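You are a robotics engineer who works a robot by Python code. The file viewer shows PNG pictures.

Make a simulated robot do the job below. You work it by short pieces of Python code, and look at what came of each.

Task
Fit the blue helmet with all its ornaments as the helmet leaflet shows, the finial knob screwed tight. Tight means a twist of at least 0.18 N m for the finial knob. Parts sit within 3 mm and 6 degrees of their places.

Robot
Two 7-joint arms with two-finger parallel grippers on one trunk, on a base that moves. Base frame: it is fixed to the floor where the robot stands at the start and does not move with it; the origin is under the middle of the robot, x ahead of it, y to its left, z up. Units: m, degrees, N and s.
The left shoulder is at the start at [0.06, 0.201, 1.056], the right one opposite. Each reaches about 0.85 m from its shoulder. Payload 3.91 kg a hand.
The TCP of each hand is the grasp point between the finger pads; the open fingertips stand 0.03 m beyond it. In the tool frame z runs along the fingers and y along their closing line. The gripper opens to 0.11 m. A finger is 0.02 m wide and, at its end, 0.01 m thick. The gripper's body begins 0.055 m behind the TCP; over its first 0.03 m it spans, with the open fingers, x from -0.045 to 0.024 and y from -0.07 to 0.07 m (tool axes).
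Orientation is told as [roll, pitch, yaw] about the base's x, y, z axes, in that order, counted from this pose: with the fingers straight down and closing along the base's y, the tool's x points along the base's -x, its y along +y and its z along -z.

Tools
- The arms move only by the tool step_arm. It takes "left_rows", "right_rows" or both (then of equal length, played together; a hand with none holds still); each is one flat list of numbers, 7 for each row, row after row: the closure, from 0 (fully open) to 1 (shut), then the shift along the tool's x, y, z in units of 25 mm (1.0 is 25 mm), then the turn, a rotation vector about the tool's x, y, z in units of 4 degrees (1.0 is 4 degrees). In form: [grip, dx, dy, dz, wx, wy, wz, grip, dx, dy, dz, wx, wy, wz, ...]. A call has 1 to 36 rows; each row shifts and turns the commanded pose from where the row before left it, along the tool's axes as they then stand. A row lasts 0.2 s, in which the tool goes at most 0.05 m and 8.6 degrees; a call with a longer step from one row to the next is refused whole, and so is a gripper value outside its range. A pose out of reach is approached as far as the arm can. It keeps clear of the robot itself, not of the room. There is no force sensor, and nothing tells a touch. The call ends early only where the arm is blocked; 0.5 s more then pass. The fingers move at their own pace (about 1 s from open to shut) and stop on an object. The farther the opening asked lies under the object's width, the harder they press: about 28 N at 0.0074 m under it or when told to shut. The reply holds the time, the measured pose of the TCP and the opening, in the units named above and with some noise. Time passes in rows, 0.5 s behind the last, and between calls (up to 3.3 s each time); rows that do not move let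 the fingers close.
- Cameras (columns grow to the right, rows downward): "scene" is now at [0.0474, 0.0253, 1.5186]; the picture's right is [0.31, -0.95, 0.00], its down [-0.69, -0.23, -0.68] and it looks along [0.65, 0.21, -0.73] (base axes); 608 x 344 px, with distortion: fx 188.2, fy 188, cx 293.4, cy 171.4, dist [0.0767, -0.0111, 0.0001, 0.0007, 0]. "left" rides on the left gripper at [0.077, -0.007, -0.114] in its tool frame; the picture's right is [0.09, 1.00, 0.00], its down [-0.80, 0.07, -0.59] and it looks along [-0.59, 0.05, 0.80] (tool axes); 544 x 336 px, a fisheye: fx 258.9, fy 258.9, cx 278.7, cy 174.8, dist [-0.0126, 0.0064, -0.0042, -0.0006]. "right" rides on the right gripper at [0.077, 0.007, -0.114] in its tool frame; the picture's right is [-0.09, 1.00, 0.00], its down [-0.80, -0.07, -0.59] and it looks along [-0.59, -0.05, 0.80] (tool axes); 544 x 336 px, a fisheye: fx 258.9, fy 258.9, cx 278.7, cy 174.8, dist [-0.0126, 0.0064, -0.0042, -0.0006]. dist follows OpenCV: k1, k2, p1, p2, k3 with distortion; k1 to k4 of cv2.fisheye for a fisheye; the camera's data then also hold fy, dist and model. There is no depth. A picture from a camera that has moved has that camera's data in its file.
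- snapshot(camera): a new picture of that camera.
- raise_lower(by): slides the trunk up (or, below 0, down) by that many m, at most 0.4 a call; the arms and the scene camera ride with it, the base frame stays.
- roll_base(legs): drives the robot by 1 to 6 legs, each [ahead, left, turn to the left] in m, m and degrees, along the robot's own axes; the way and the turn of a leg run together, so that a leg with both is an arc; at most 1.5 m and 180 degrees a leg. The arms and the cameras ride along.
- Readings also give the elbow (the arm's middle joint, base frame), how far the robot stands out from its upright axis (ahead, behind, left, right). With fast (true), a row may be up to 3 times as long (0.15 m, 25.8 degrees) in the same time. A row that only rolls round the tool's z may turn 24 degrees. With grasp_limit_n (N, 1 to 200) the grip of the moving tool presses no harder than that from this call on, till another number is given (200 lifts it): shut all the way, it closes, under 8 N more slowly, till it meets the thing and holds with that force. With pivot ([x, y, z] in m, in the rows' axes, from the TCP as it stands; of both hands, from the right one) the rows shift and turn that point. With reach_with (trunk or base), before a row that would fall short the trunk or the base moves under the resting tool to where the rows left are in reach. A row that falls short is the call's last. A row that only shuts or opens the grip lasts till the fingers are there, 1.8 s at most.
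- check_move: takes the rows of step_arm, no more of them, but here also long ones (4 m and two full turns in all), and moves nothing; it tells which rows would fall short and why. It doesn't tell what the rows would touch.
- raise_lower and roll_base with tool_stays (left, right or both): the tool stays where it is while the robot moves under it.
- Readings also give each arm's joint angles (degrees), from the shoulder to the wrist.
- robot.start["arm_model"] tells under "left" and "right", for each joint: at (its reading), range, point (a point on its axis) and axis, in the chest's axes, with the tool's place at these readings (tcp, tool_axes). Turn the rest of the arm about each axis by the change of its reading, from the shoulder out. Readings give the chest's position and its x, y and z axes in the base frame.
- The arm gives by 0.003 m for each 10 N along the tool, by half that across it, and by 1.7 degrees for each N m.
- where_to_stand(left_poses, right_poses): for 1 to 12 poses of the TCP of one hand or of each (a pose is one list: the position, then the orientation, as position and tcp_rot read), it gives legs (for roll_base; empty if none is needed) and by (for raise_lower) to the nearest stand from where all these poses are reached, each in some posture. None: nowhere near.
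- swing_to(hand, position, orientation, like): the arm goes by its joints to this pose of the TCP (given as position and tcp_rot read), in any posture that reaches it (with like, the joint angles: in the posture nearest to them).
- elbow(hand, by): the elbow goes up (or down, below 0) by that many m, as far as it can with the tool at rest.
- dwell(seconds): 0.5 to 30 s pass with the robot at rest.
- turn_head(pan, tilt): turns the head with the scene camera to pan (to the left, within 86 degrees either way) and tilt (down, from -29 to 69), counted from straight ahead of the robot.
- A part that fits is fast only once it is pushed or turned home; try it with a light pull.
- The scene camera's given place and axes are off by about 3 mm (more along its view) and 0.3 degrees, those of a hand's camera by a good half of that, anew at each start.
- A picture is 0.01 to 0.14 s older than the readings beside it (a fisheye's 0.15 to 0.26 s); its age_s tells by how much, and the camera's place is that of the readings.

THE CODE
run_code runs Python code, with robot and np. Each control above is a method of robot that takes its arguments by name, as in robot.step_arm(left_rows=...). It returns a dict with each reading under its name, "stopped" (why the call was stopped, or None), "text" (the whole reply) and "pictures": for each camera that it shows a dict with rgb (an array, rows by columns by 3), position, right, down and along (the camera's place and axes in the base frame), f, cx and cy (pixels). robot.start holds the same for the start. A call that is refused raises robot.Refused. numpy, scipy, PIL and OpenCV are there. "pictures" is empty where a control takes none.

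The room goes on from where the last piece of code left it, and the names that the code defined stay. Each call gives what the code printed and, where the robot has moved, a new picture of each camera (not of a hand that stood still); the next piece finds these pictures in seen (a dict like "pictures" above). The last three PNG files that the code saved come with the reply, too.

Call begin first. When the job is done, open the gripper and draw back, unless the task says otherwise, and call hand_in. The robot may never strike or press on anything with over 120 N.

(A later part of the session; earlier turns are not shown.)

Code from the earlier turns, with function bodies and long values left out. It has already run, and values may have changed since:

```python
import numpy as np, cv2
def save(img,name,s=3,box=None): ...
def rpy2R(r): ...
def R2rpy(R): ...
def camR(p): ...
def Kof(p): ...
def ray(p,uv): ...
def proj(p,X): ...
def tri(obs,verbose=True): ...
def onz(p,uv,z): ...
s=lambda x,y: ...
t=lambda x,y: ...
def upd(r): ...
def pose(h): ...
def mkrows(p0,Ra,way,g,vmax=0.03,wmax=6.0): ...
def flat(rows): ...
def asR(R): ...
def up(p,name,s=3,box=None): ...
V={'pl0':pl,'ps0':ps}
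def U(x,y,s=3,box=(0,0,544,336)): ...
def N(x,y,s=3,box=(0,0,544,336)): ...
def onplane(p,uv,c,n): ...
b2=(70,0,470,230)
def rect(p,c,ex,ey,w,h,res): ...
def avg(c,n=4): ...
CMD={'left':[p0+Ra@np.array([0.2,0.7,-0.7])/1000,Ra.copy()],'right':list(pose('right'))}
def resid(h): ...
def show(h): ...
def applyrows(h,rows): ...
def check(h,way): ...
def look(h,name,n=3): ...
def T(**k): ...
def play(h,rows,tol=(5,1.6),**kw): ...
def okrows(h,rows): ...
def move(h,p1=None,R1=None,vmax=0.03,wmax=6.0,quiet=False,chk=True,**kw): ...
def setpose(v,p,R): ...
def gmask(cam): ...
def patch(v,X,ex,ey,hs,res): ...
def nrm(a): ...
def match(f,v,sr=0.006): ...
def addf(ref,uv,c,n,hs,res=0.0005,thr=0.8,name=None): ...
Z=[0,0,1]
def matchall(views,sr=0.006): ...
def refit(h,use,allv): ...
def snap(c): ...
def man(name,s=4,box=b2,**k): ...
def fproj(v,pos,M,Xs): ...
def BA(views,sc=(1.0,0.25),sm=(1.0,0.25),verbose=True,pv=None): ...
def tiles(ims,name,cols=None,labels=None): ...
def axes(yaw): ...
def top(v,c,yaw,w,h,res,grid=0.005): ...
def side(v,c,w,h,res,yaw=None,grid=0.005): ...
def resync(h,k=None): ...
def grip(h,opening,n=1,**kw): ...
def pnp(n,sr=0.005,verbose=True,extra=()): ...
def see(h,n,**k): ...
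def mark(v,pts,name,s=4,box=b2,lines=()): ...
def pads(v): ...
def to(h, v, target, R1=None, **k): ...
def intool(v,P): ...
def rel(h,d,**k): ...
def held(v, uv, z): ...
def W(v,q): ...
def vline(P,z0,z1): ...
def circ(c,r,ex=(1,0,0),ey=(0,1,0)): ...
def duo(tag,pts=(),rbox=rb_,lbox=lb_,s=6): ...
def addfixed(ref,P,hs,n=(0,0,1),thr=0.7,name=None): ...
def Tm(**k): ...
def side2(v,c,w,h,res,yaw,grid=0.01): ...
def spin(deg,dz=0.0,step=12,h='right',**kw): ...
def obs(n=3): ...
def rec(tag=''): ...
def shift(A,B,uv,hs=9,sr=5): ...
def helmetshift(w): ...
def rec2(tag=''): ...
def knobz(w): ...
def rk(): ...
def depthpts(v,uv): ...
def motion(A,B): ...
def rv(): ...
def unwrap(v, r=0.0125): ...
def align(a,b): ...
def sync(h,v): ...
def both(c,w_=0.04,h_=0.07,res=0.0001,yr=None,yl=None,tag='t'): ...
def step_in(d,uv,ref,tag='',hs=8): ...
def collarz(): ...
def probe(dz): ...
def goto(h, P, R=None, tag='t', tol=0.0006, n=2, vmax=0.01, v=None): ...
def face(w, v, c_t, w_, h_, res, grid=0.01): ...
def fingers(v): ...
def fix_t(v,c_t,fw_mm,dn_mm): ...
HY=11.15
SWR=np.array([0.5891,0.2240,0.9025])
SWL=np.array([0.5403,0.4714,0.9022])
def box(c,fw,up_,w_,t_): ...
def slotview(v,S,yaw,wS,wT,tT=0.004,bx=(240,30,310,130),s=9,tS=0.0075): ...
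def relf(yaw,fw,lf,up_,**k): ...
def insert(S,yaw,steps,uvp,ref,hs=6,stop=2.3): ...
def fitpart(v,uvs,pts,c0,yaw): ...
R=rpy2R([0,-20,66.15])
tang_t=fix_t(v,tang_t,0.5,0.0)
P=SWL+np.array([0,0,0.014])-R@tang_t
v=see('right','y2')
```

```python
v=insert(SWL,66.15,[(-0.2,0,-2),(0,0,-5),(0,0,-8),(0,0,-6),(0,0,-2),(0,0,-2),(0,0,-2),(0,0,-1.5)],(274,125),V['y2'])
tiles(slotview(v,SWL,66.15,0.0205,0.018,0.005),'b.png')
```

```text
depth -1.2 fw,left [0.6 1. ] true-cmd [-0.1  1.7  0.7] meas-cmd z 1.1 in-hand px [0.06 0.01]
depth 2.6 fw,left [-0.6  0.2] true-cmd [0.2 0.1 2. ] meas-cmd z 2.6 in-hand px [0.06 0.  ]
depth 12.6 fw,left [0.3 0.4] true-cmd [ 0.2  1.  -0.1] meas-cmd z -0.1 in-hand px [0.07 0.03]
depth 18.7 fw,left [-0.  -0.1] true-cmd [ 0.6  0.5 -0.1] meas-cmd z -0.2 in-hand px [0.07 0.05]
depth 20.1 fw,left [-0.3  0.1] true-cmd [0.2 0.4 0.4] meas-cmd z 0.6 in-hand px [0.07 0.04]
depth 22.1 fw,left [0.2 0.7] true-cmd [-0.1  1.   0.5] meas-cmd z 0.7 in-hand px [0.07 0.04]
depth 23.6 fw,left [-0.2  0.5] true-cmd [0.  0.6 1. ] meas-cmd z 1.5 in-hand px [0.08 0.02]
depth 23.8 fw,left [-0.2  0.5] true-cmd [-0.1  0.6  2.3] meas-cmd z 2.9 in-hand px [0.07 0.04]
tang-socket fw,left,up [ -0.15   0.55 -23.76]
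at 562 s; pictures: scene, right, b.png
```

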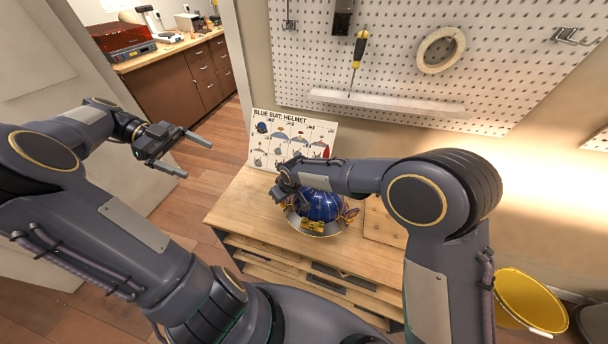

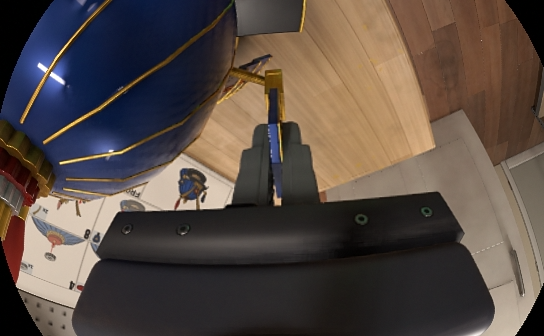

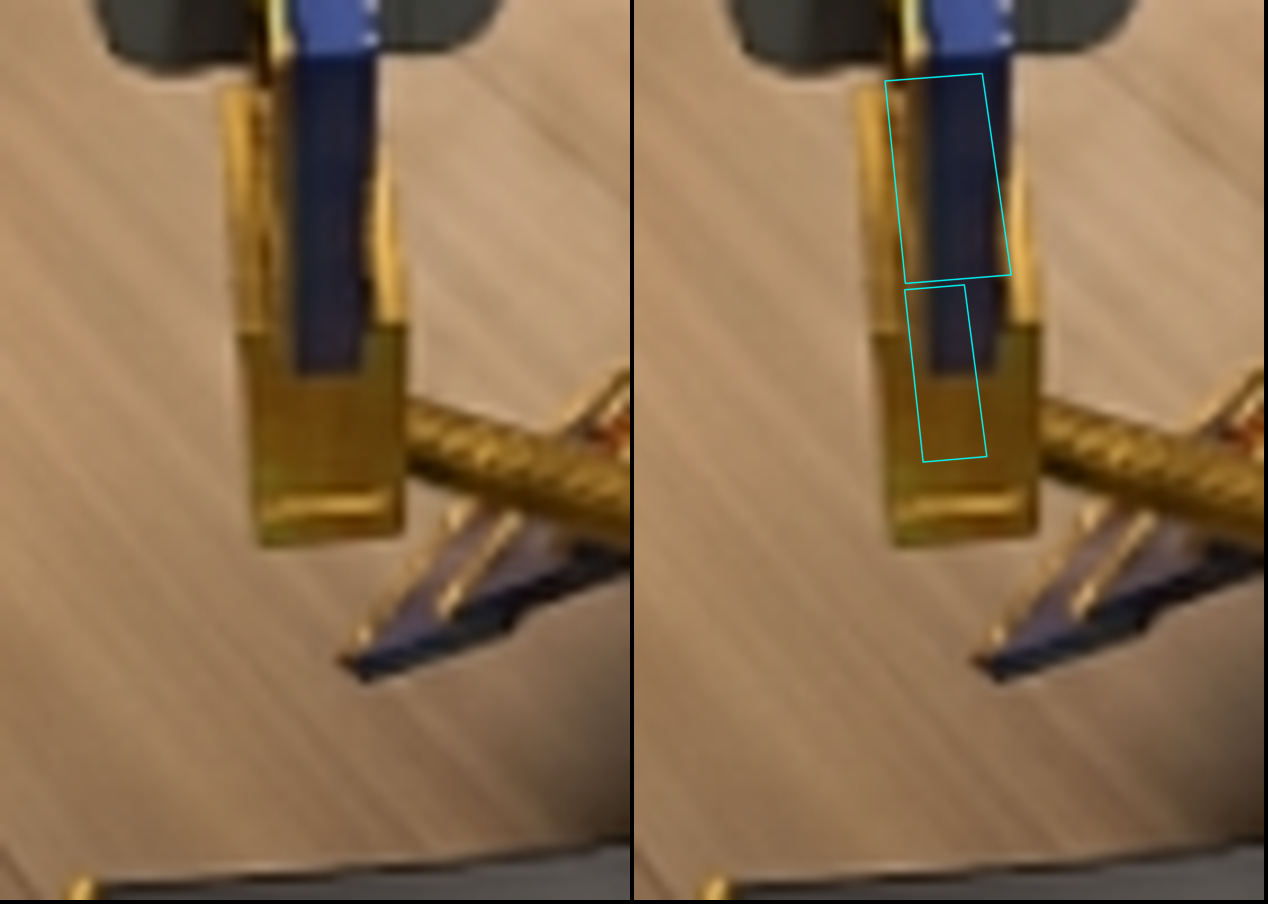

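```python
A=V['t'].copy()
relf(66.15,0,0,-1.5,vmax=0.002,quiet=True,tol=(12,2))
v=see('right','y3')
print('socket shift px',shift(A,v,(274,74),6),'part',shift(A,v,(274,125),6),'dome',shift(A,v,(70,122),9))
tiles([mark(V[n],[],None,8,(240,30,310,130)) for n in ['w8','w9','y3']],'b.png')
```

```text
y3 n 0 med None tool [0.5369 0.4654 0.9506] -cmd [-0.16  0.61  3.97  0.16 -0.1   0.09] -meas [ 0.1  -0.35 -0.45 -0.05  0.04 -0.03] sd [0.56 0.62 0.82]
socket shift px [-0.08117302 -0.06993812] part [0.07012592 0.01390955] dome [ 2.06960624 -0.97455265]
at 563 s; pictures: scene, b.png
```

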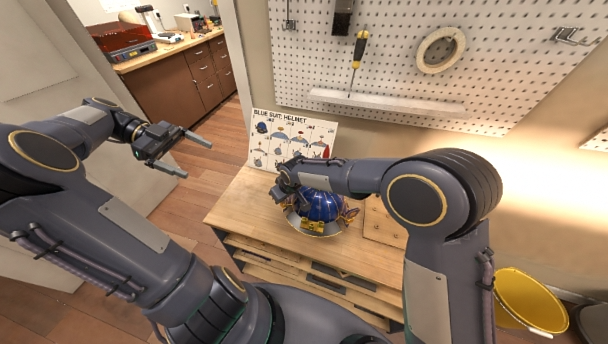

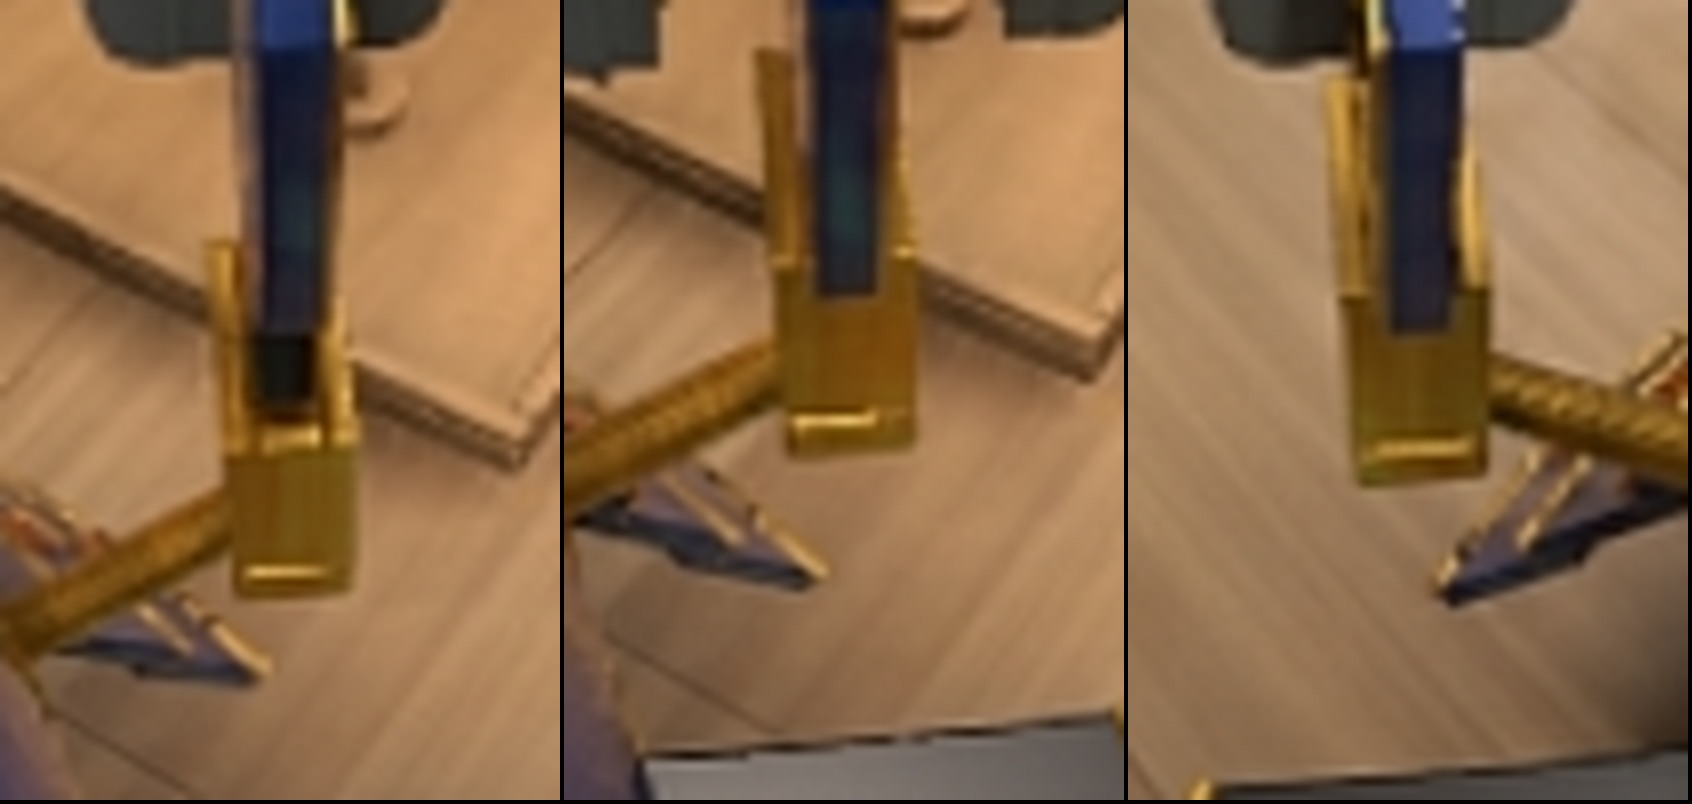

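```python
relf(66.15,0,0,3.0,vmax=0.003,quiet=True,tol=(12,2))
grip('right',0.026,2)
v=see('right','y4')
R=CMD['right'][1]
rel('right',[0,0,60],vmax=0.012)
rel('right',[0,0,70],vmax=0.025)
v=see('right','y5')
tiles([mark(V[n],[],None,6,(210,0,340,130)) for n in ['y4','y5']],'b.png')
```

```text
right opening 0.0264
y4 n 0 med None tool [0.5365 0.4658 0.9495] -cmd [-0.54  0.95 -0.17  0.12 -0.01  0.12] -meas [ 0.32 -0.51  0.11 -0.04  0.   -0.04] sd [0.61 0.72 0.56]
right cmd [0.5371 0.4648 1.0097] [ -0.2 -20.2  66.3] err [-0.1  1.   0.6] [ 0.16 -0.01  0.16] open 0.0264 q [-48, 46, 1, 85, -15, 44, -1] t 566.0
right cmd [0.5371 0.4648 1.0797] [ -0.2 -20.2  66.3] err [0.7 0.8 2.1] [ 0.03 -0.06  0.02] open 0.0264 q [-49, 42, 3, 78, -14, 56, -2] t 566.9
y5 n 3 med 0.1 tool [0.5376 0.4664 1.0807] -cmd [ 0.5   1.54  1.02  0.06 -0.1   0.11] -meas [-0.44  0.27  0.4  -0.   -0.12  0.06] sd [0.58 0.57 0.6 ]
at 567 s; pictures: scene, right, b.png
```

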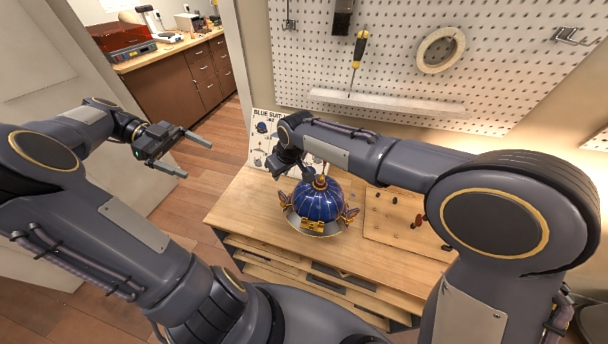

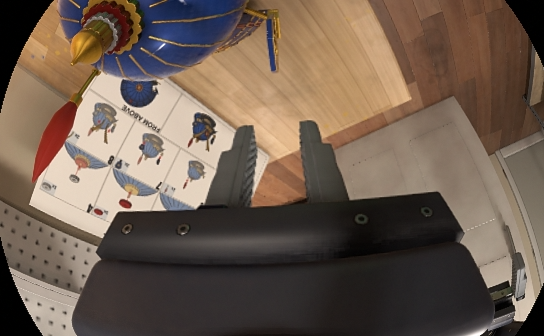

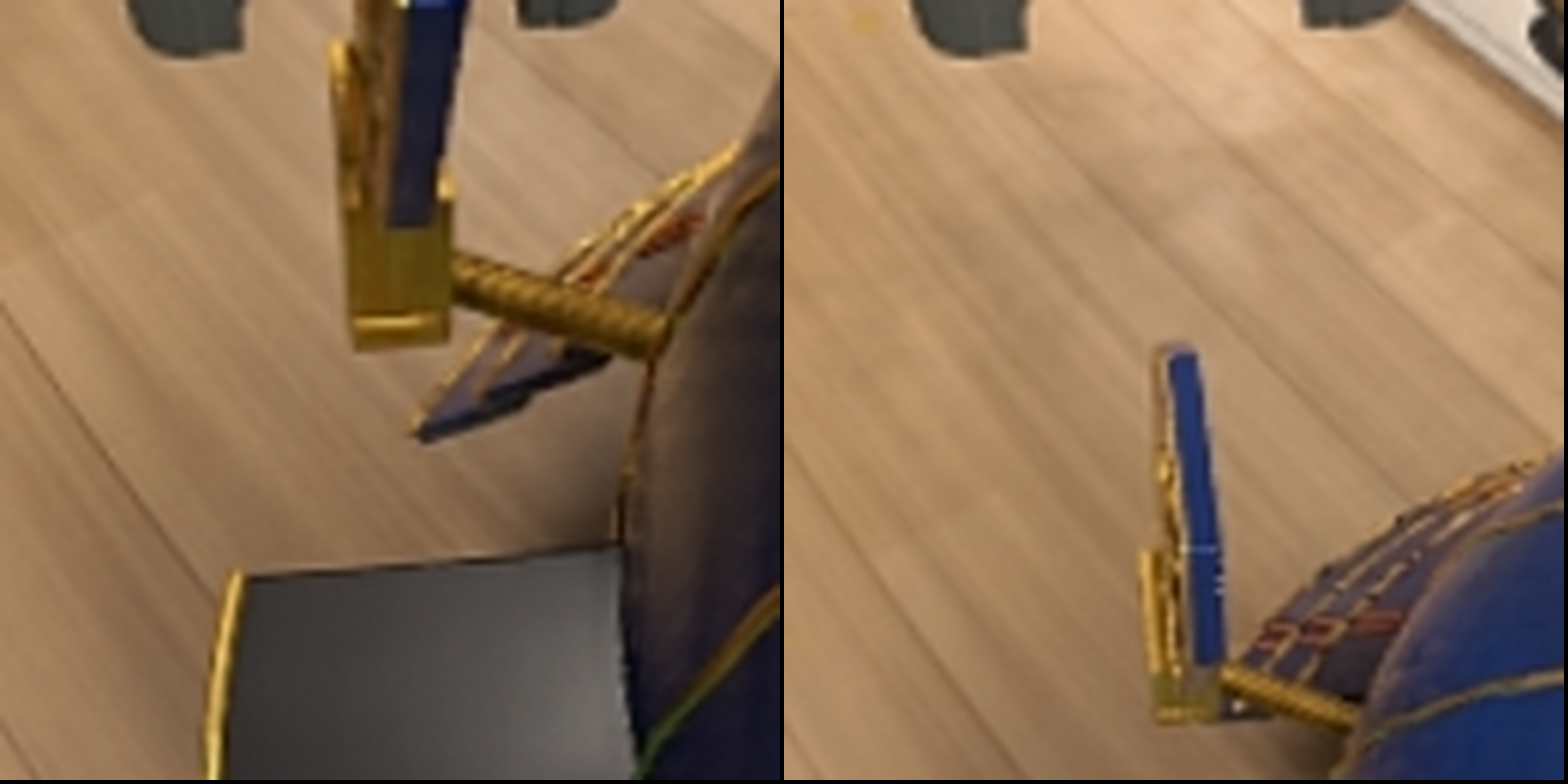

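```python
ims=[]
for n,S,yaw in [('y4',SWL,66.15),('y5',SWL,66.15),('w9',SWR,HY+35-90),('w10',SWR,HY+35-90)]:
    v=V[n];fw=axes(yaw)[0]
    u=proj(v,S+np.array([0,0,0.03]));bx=(int(u[0])-25,max(0,int(u[1])-75),int(u[0])+25,max(0,int(u[1])-75)+150)
    L=[box(S,fw,np.array(Z,float),0.0205,0.0075),box(S+np.array([0,0,0.062]),fw,np.array(Z,float),0.034,0.005)]
    ims.append(mark(v,[],None,7,bx,L));print(n,R2rpy(v['tool'][1]),bx)
tiles(ims,'b.png')
```

```text
y4 [ -0.113451   -20.26191824  66.36503656] (250, 70, 300, 220)
y5 [ -0.2230061  -20.24606305  66.39863348] (248, 0, 298, 150)
w9 [  0.11713353 -20.14388884 -43.50858482] (251, 69, 301, 219)
w10 [  0.10162186 -20.27651659 -43.62123436] (249, 0, 299, 150)
at 567 s; pictures: b.png
```

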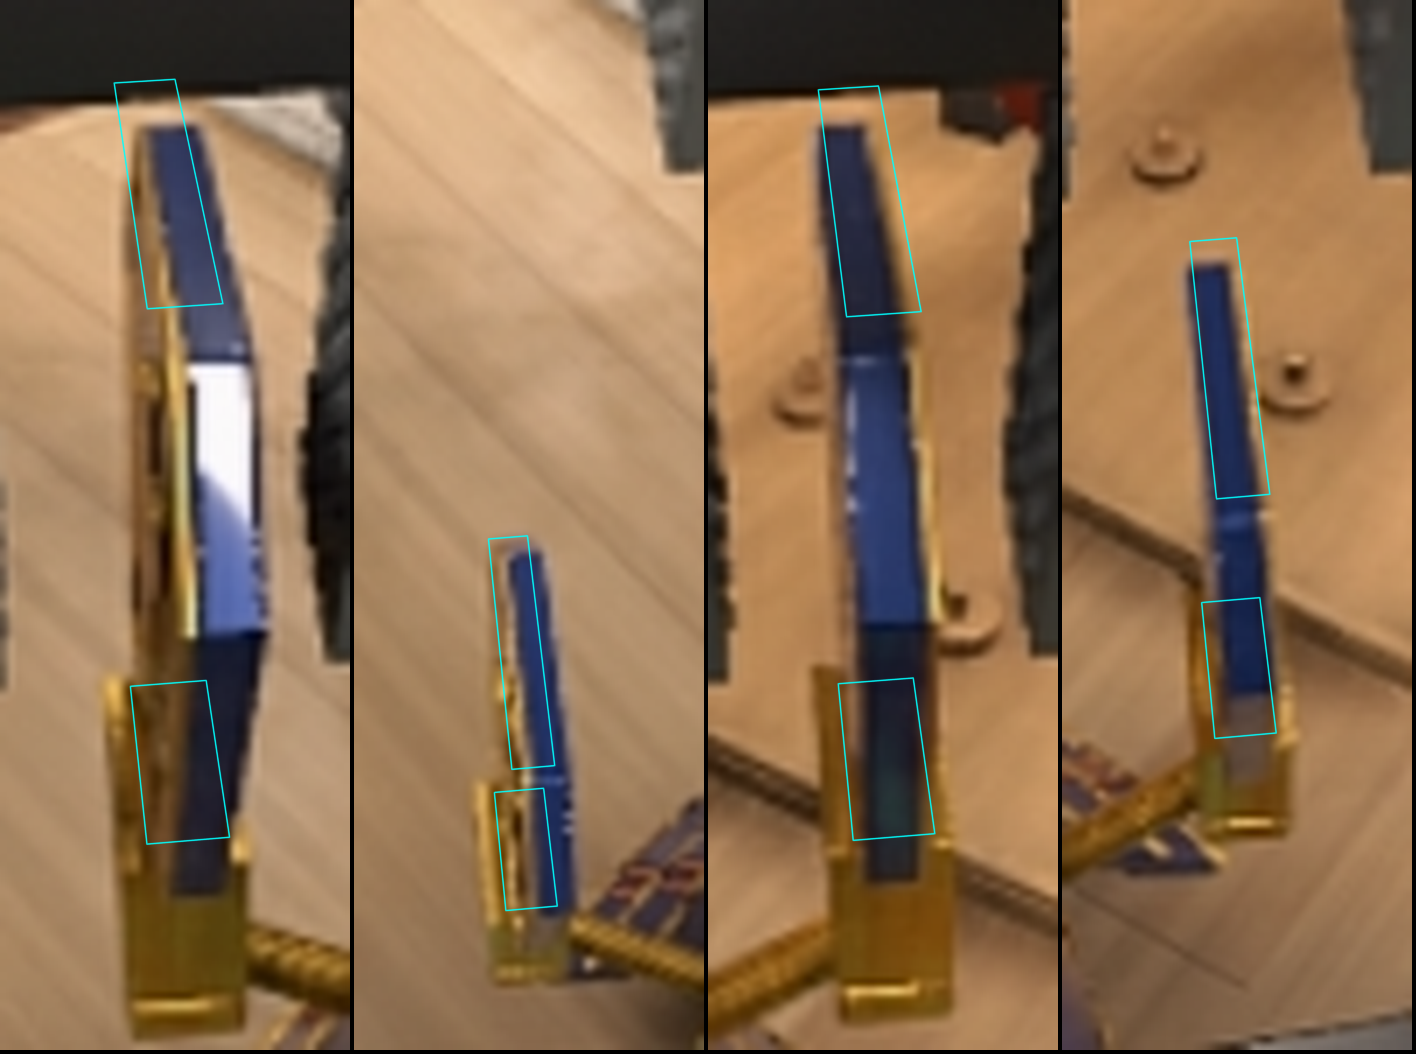

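```python
H1=np.array([0.7958,-0.0505,0.808]);H2=np.array([0.7945,-0.1113,0.8075])
fT,lT=axes(8.3)
c=H1+fT*0.04+np.array([0,0,0.08])
for n,v in V.items():
    if 'position' not in v: continue
    d=c-v['position'];D=np.linalg.norm(d);d/=D
    if d@v['along']<0.3: continue
    u=proj(v,c)
    h_,w_=v['rgb'].shape[:2]
    if 20<u[0]<w_-20 and 10<u[1]<h_-10: print(n,v.get('cam'),np.round(u),round(D,2),round(float(d@lT),2))
```

```text
ps0 None [356. 151.] 1.01 -0.18
pl1 None [ 27. 110.] 0.93 -0.81
r0 right [257. 192.] 0.52 -0.14
r1 right [240. 187.] 0.37 -0.21
r2 right [237. 140.] 0.42 -0.21
r3 right [210. 143.] 0.4 0.21
s1 scene [431. 187.] 0.98 -0.39
r4 right [229. 136.] 0.37 0.68
r5 right [249. 199.] 0.33 -0.13
r6 right [179. 233.] 0.34 -0.54
r7 right [317. 163.] 0.4 -0.76
h0 right [130. 191.] 0.57 -0.59
h1 right [105. 246.] 0.63 -0.67
h2 right [ 44. 163.] 0.52 -0.51
h3 right [ 49. 126.] 0.56 -0.68
r8 right [171. 190.] 0.47 -0.44
l0 left [ 38. 165.] 0.86 -0.83
l1 left [105. 224.] 0.7 -0.76
l2 left [149. 214.] 0.71 -0.77
l3 left [235. 237.] 0.66 -0.84
l4 left [313.  79.] 0.76 -0.95
g0 right [118. 304.] 0.3 -0.63
g3 right [122. 283.] 0.31 -0.61
g4 right [ 77. 186.] 0.59 -0.74
g5 right [ 67. 198.] 0.57 -0.76
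g5l left [312.  79.] 0.76 -0.95
g6 right [ 64. 202.] 0.56 -0.77
g6l left [312.  79.] 0.76 -0.95
g7 right [ 60. 206.] 0.56 -0.78
g7l left [312.  79.] 0.76 -0.95
g8 right [ 55. 215.] 0.55 -0.8
g8l left [312.  79.] 0.76 -0.95
g9 right [ 55. 215.] 0.55 -0.8
g9l left [312.  79.] 0.76 -0.95
g10 right [ 69. 195.] 0.57 -0.76
g10l left [312.  79.] 0.76 -0.95
d0 right [114. 277.] 0.22 -0.64
d1 right [100. 313.] 0.21 -0.68
d2 right [100. 312.] 0.21 -0.68
d3 right [125. 246.] 0.24 -0.61
d5 right [ 68. 200.] 0.57 -0.77
d5l left [312.  79.] 0.76 -0.95
d6 right [ 65. 206.] 0.56 -0.78
d6l left [312.  79.] 0.76 -0.95
d7 right [ 73. 195.] 0.58 -0.76
d7l left [312.  79.] 0.76 -0.95
e0 right [510. 190.] 0.19 -0.48
e5 right [ 68. 199.] 0.57 -0.77
e5l left [312.  79.] 0.76 -0.95
e6 right [ 66. 202.] 0.57 -0.77
e6l left [313.  79.] 0.76 -0.95
e7 right [ 64. 204.] 0.56 -0.78
e7l left [313.  79.] 0.76 -0.95
e8 right [ 74. 193.] 0.58 -0.75
e8l left [312.  78.] 0.76 -0.95
k0 right [165. 244.] 0.18 -0.48
k1 right [144. 317.] 0.16 -0.54
k2 right [144. 317.] 0.16 -0.54
k3 right [ 68. 198.] 0.57 -0.77
k3l left [313.  78.] 0.76 -0.95
k40 right [ 69. 198.] 0.57 -0.77
k9 right [106. 210.] 0.6 -0.75
p0 right [142.  90.] 0.37 -0.51
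p1 right [99. 77.] 0.29 -0.62
p2 right [ 73. 111.] 0.25 -0.71
p3 right [ 54. 135.] 0.24 -0.77
p4 right [ 55. 134.] 0.24 -0.77
p5 right [ 74. 107.] 0.26 -0.71
p6l left [313.  78.] 0.76 -0.95
p7l left [313.  78.] 0.76 -0.95
tl left [313.  78.] 0.76 -0.95
w0 right [162.  95.] 0.27 -0.45
w1 right [114. 153.] 0.18 -0.63
w2 right [ 91. 212.] 0.17 -0.71
w3 right [ 89. 212.] 0.17 -0.71
w4 right [103. 171.] 0.18 -0.67
w5 right [ 81. 172.] 0.71 -0.67
w5l left [361.  72.] 0.85 -0.88
w6 right [278. 212.] 0.53 -0.75
w7 right [280. 234.] 0.51 -0.77
w8 right [279. 239.] 0.51 -0.78
w9 right [280. 251.] 0.5 -0.79
w10 right [279. 215.] 0.53 -0.75
x1 right [520.  85.] 0.18 -0.35
x5 right [ 80. 171.] 0.71 -0.67
x5l left [361.  72.] 0.85 -0.88
at 567 s; pictures: none, as the robot has not moved
```

```python
def hv(n,H,res=0.0004):
    return side2(V[n],H+fT*0.04+np.array([0,0,0.072]),0.16,0.2,res,8.3+90)
tiles([hv('r7',H1),hv('p4',H1),hv('w2',H1),hv('r4',H1),hv('r7',H2),hv('p4',H2),hv('w2',H2),hv('r4',H2)],'b.png',4)
```

```text
at 567 s; pictures: b.png
```

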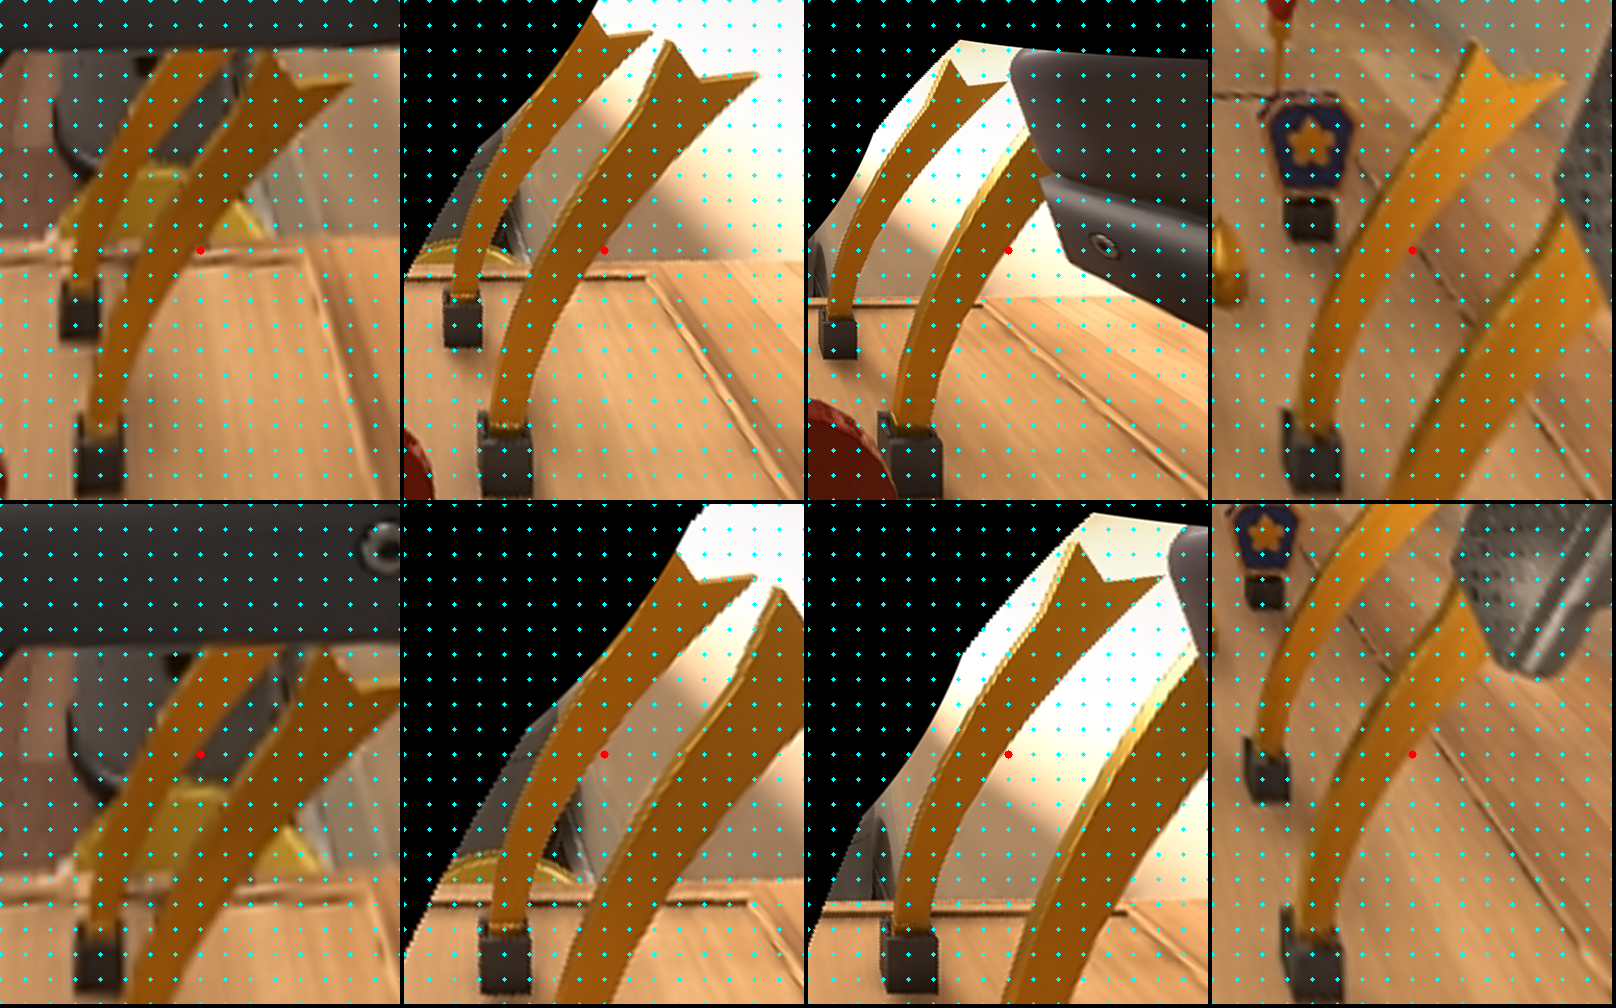

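```python
RH=rpy2R([0,-17,8.3])
G1=H1+fT*0.025+np.array([0,0,0.090])
pre=G1-RH[:,2]*0.11
check('right',[(np.array([0.53,0.40,1.15]),rpy2R([0,-20,50])),(np.array([0.68,0.05,1.13]),RH),(pre,RH),(G1,RH)])
move('right',np.array([0.53,0.40,1.15]),[0,-20,50],vmax=0.035)
move('right',np.array([0.68,0.05,1.13]),RH,vmax=0.04)
move('right',pre,RH,vmax=0.03)
v=see('right','n0')
def hornline(H,yaw=8.3):
    f_=axes(yaw)[0]
    return [H+f_*a+np.array([0,0,z]) for a,z in [(-0.0065,0),(-0.004,0.02),(0.002,0.042),(0.016,0.072),(0.029,0.092),(0.045,0.115),(0.066,0.1545)]]
mark(v,[H1,H2],'b.png',4,b2,[hornline(H1),hornline(H2)]);
```

```text
every row is in reach
right cmd [0.53 0.4  1.15] [  0. -20.  50.] err [0.2 0.4 0.3] [ 0.11  0.28 -0.1 ] open 0.0264 q [-53, 30, -3, 82, -15, 64, 12] t 568.5
right cmd [0.68 0.05 1.13] [ -0.  -17.    8.3] err [-1.   1.7 -0.4] [ 0.16  0.23 -0.24] open 0.0264 q [-27, 14, -24, 88, -16, 64, 7] t 571.0
right cmd [ 0.7887 -0.0515  1.0032] [ -0.  -17.    8.3] err [-1.1 -0.7  0.1] [ 0.16  0.23 -0.24] open 0.0264 q [-1, 34, -22, 74, -2, 51, -16] t 573.0
n0 n 12 med 0.15 tool [ 0.7876 -0.0526  1.0037] -cmd [-1.07 -1.04  0.48  0.13  0.12 -0.12] -meas [ 0.05 -0.37  0.28 -0.03 -0.11  0.12] sd [0.5  0.48 0.48]
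at 574 s; pictures: scene, right, b.png
```

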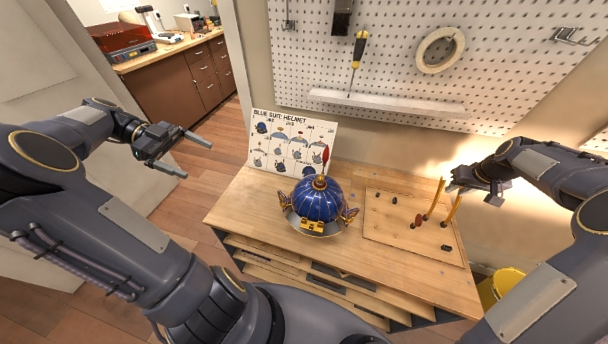

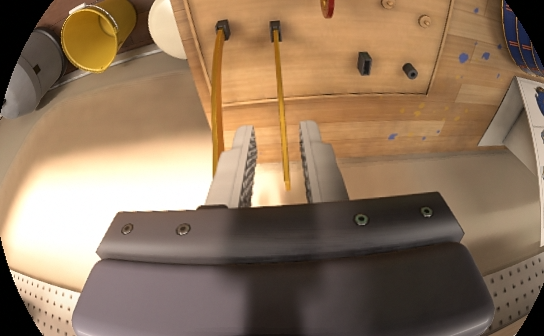

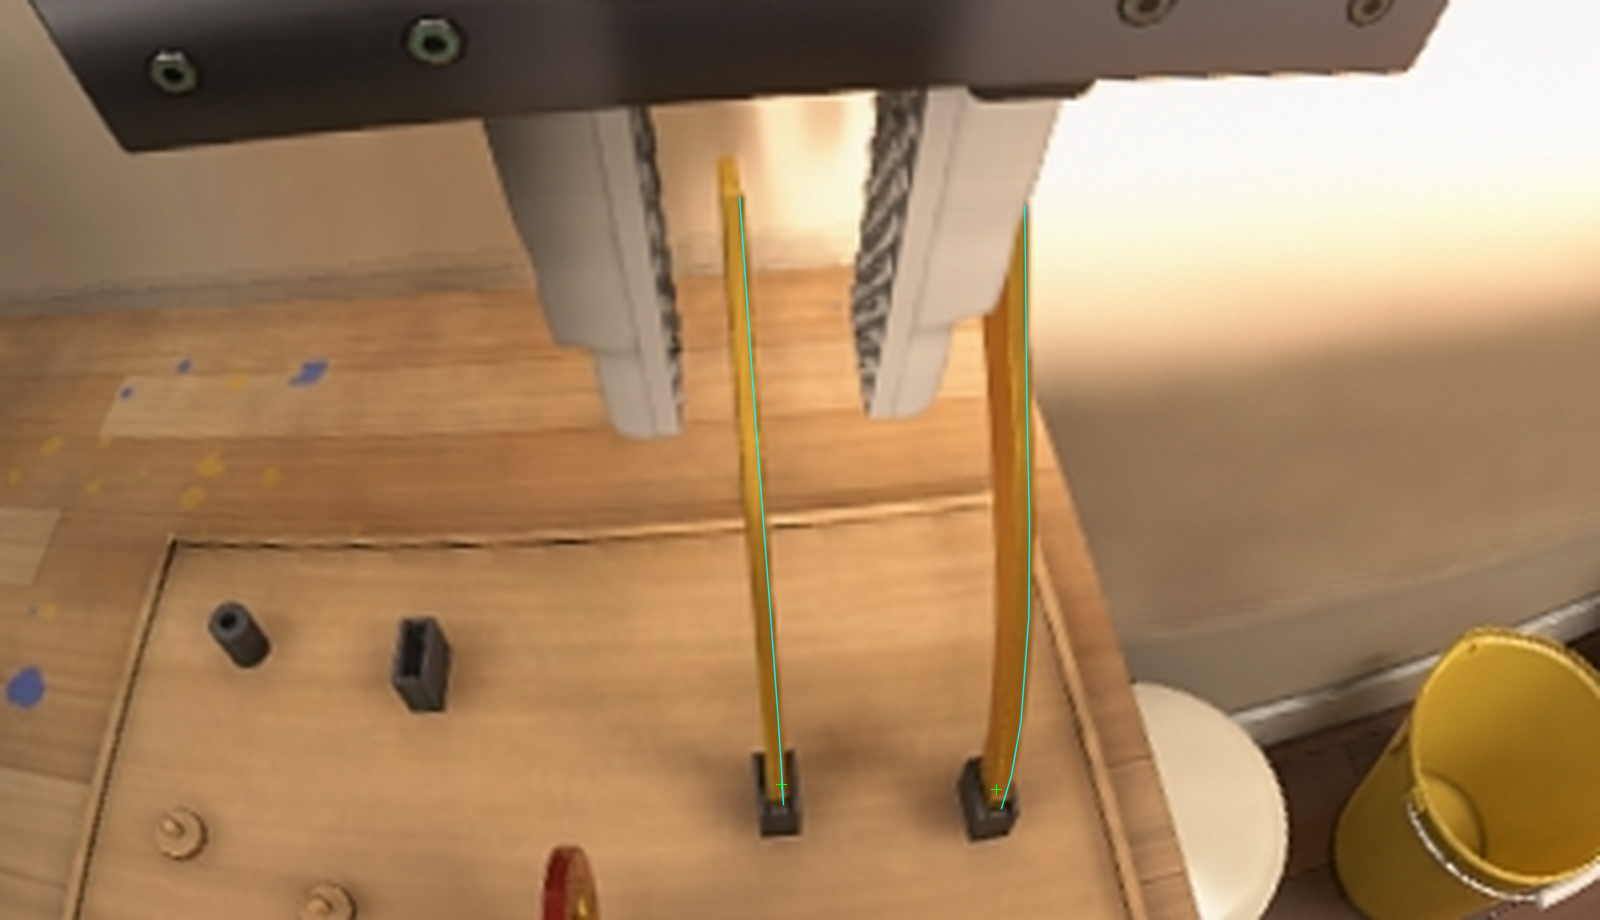

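```python
H1=H1+lT*0.0015
G1=H1+fT*0.025+np.array([0,0,0.090])
to('right',v,G1-RH[:,2]*0.10,vmax=0.01,quiet=True)
rel('right',RH[:,2]*75,vmax=0.012)
v=see('right','n1')
mark(v,[H1,H2],'b.png',4,b2,[hornline(H1)]+pads(v));print(intool(v,G1))
```

```text
right cmd [ 0.8142 -0.0454  0.9214] [ -0.  -17.    8.3] err [-2.3 -0.4 -1.9] [ 0.16  0.23 -0.24] open 0.0264 q [2, 45, -21, 72, 1, 43, -19] t 576.3
n1 n 8 med 0.14 tool [ 0.8128 -0.0468  0.9201] -cmd [-1.36 -1.36 -1.37  0.01  0.12 -0.24] -meas [ 0.7  -0.88  0.26 -0.15 -0.11  0.  ] sd [0.52 0.63 0.55]
[-0.91  0.3  23.33]
at 577 s; pictures: scene, right, b.png
```

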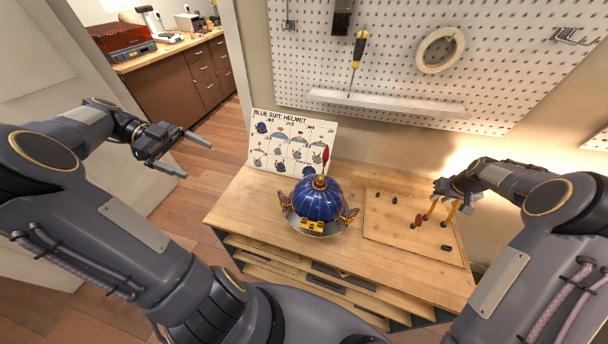

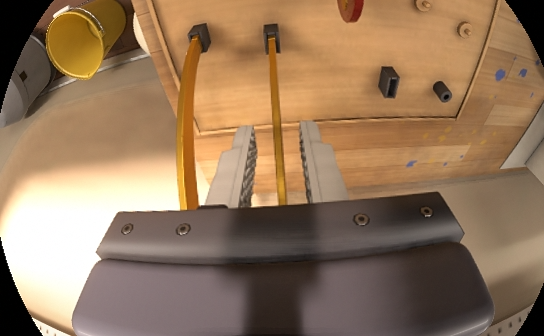

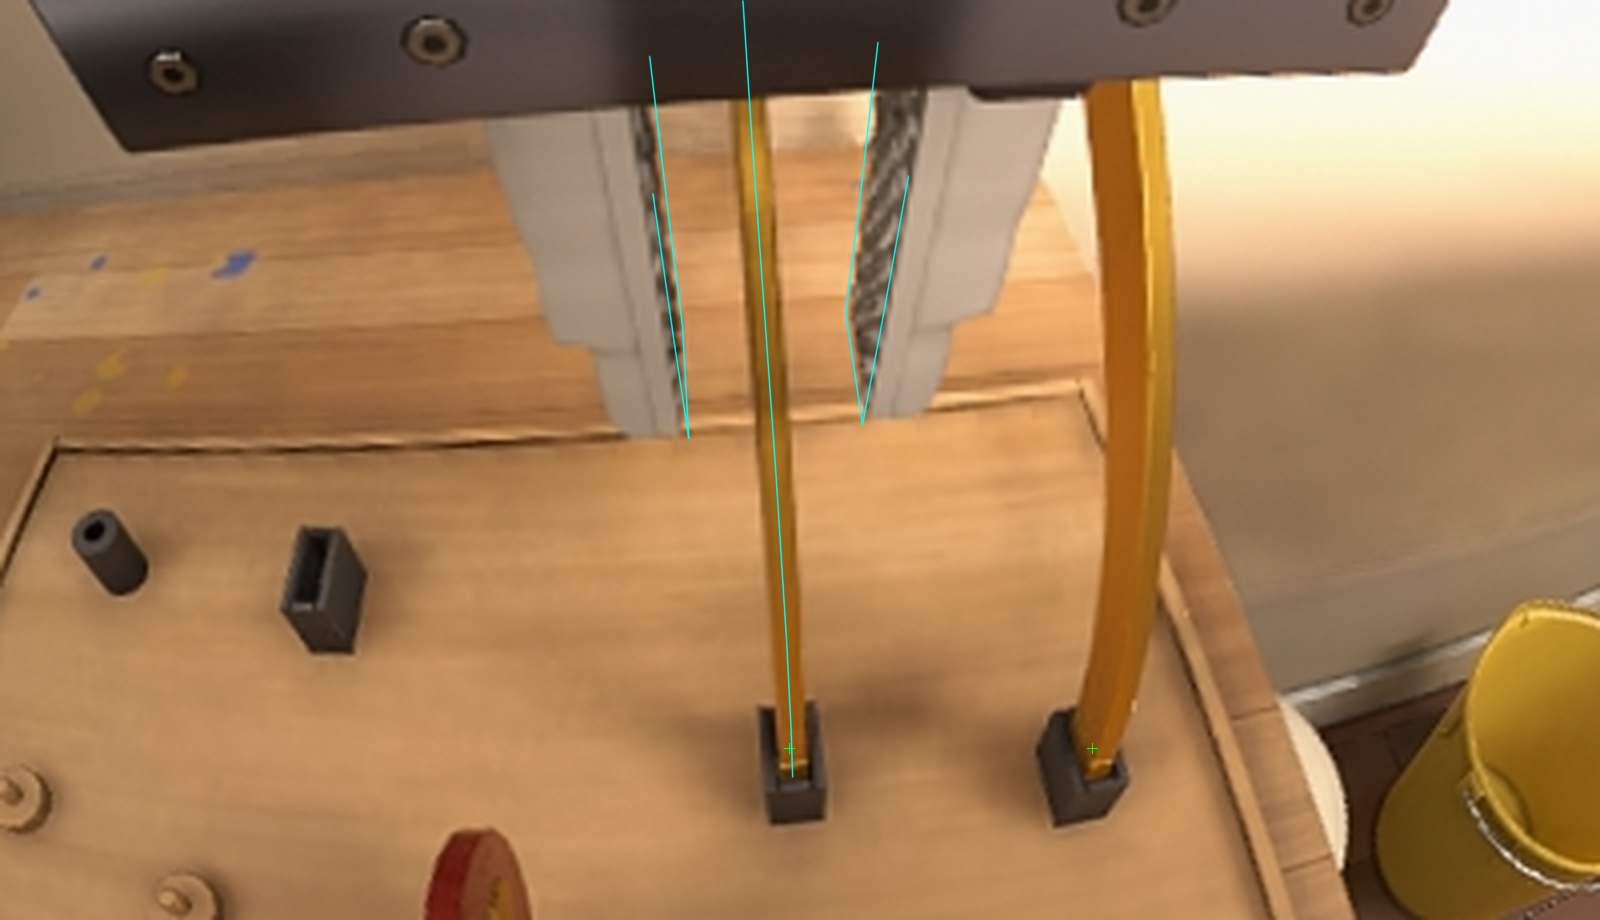

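```python
v=goto('right',G1,tag='n2',v=v,n=1,vmax=0.008)
print(intool(v,G1))
sync('right',v)
grip('right',0.008,1,grasp_limit_n=28)
grip('right',0.0,2,grasp_limit_n=28)
v=see('right','n3')
tiles([mark(V[n],[H1],None,5,(210,0,340,220),[hornline(H1)]) for n in ['n2','n3']],'b.png')
```

```text
n2 n 7 med 0.12 tool [ 0.8208 -0.0447  0.8976] -cmd [-0.84 -0.67 -1.79  0.04  0.13 -0.22] -meas [ 0.34 -1.01  0.27 -0.13 -0.09  0.03] sd [0.45 0.61 0.55]
n2 n 8 med 0.13 tool [ 0.8208 -0.045   0.8989] -cmd [-0.32 -0.27 -0.91  0.09  0.09 -0.18] -meas [ 0.13 -0.31  0.38 -0.07 -0.13  0.06] sd [0.43 0.46 0.5 ]
[ 0.79 -0.32  0.68]
right opening 0.0084
right opening 0.0046
n3 n 7 med 0.12 tool [ 0.8207 -0.0454  0.8985] -cmd [-0.17 -0.43 -0.39 -0.11 -0.15  0.04] -meas [ 0.66 -1.24  0.19 -0.02 -0.06 -0.14] sd [0.49 0.59 0.45]
at 582 s; pictures: scene, right, b.png
```

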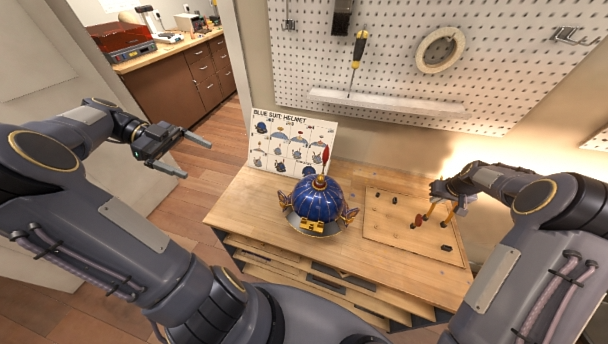

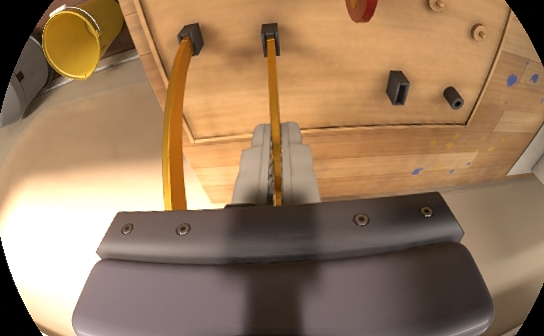

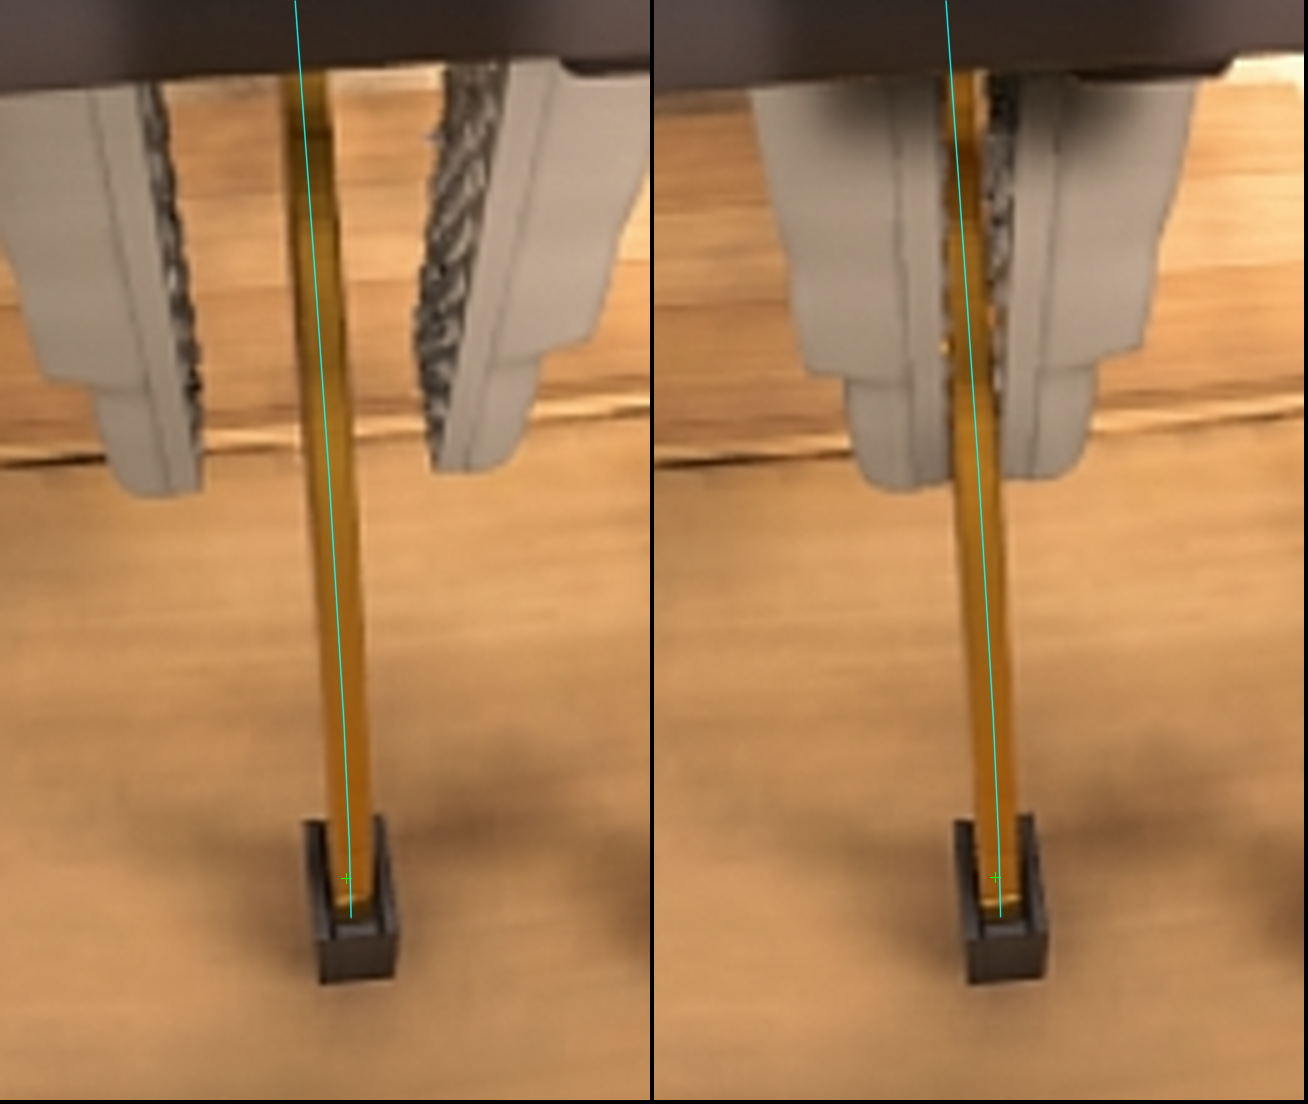

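```python
tang_t=v['tool'][1].T@(H1-np.array([0,0,0.020])-v['tool'][0]);print(tang_t)
for d in [5,8,12]:
    rel('right',[0,0,d],vmax=0.003,quiet=True)
    w=see('right','t',verbose=False)
    print(np.round((w['tool'][0]-CMD['right'][0])*1000,1),np.round((w['meas'][0]-CMD['right'][0])*1000,1),shift(V['n3'],w,(276,125),8))
rel('right',[0,0,40],vmax=0.012)
v=see('right','n4')
tiles([mark(V[n],[W(V[n],tang_t)],None,8,(235,0,305,130)) for n in ['n3','t','n4']],'b.png')
```

```text
[5.66293167e-02 7.68129750e-05 9.81995319e-02]
[-0.5 -0.6  0.3] [-1.5  0.1  0.6] [-0.01732153  0.06821373]
[-0.5 -0.5 -0.8] [-1.1 -0.2 -1.4] [-0.03506417 -1.16104202]
[-0.3 -0.   0.2] [ 0.1  0.4 -0.3] [-0.02812342 -1.04013   ]
right cmd [ 0.8208 -0.045   0.9639] [  0.1 -16.9   8.1] err [-2.6  0.3  1.2] [-0.04  0.22  0.11] open 0.0046 q [0, 42, -22, 68, 0, 50, -17] t 587.7
n4 n 12 med 0.1 tool [ 0.8194 -0.0449  0.9646] -cmd [-1.48  0.08  0.69 -0.03  0.09  0.03] -meas [ 0.96 -0.33 -0.14  0.01 -0.13  0.02] sd [0.57 0.39 0.45]
at 588 s; pictures: scene, right, b.png
```

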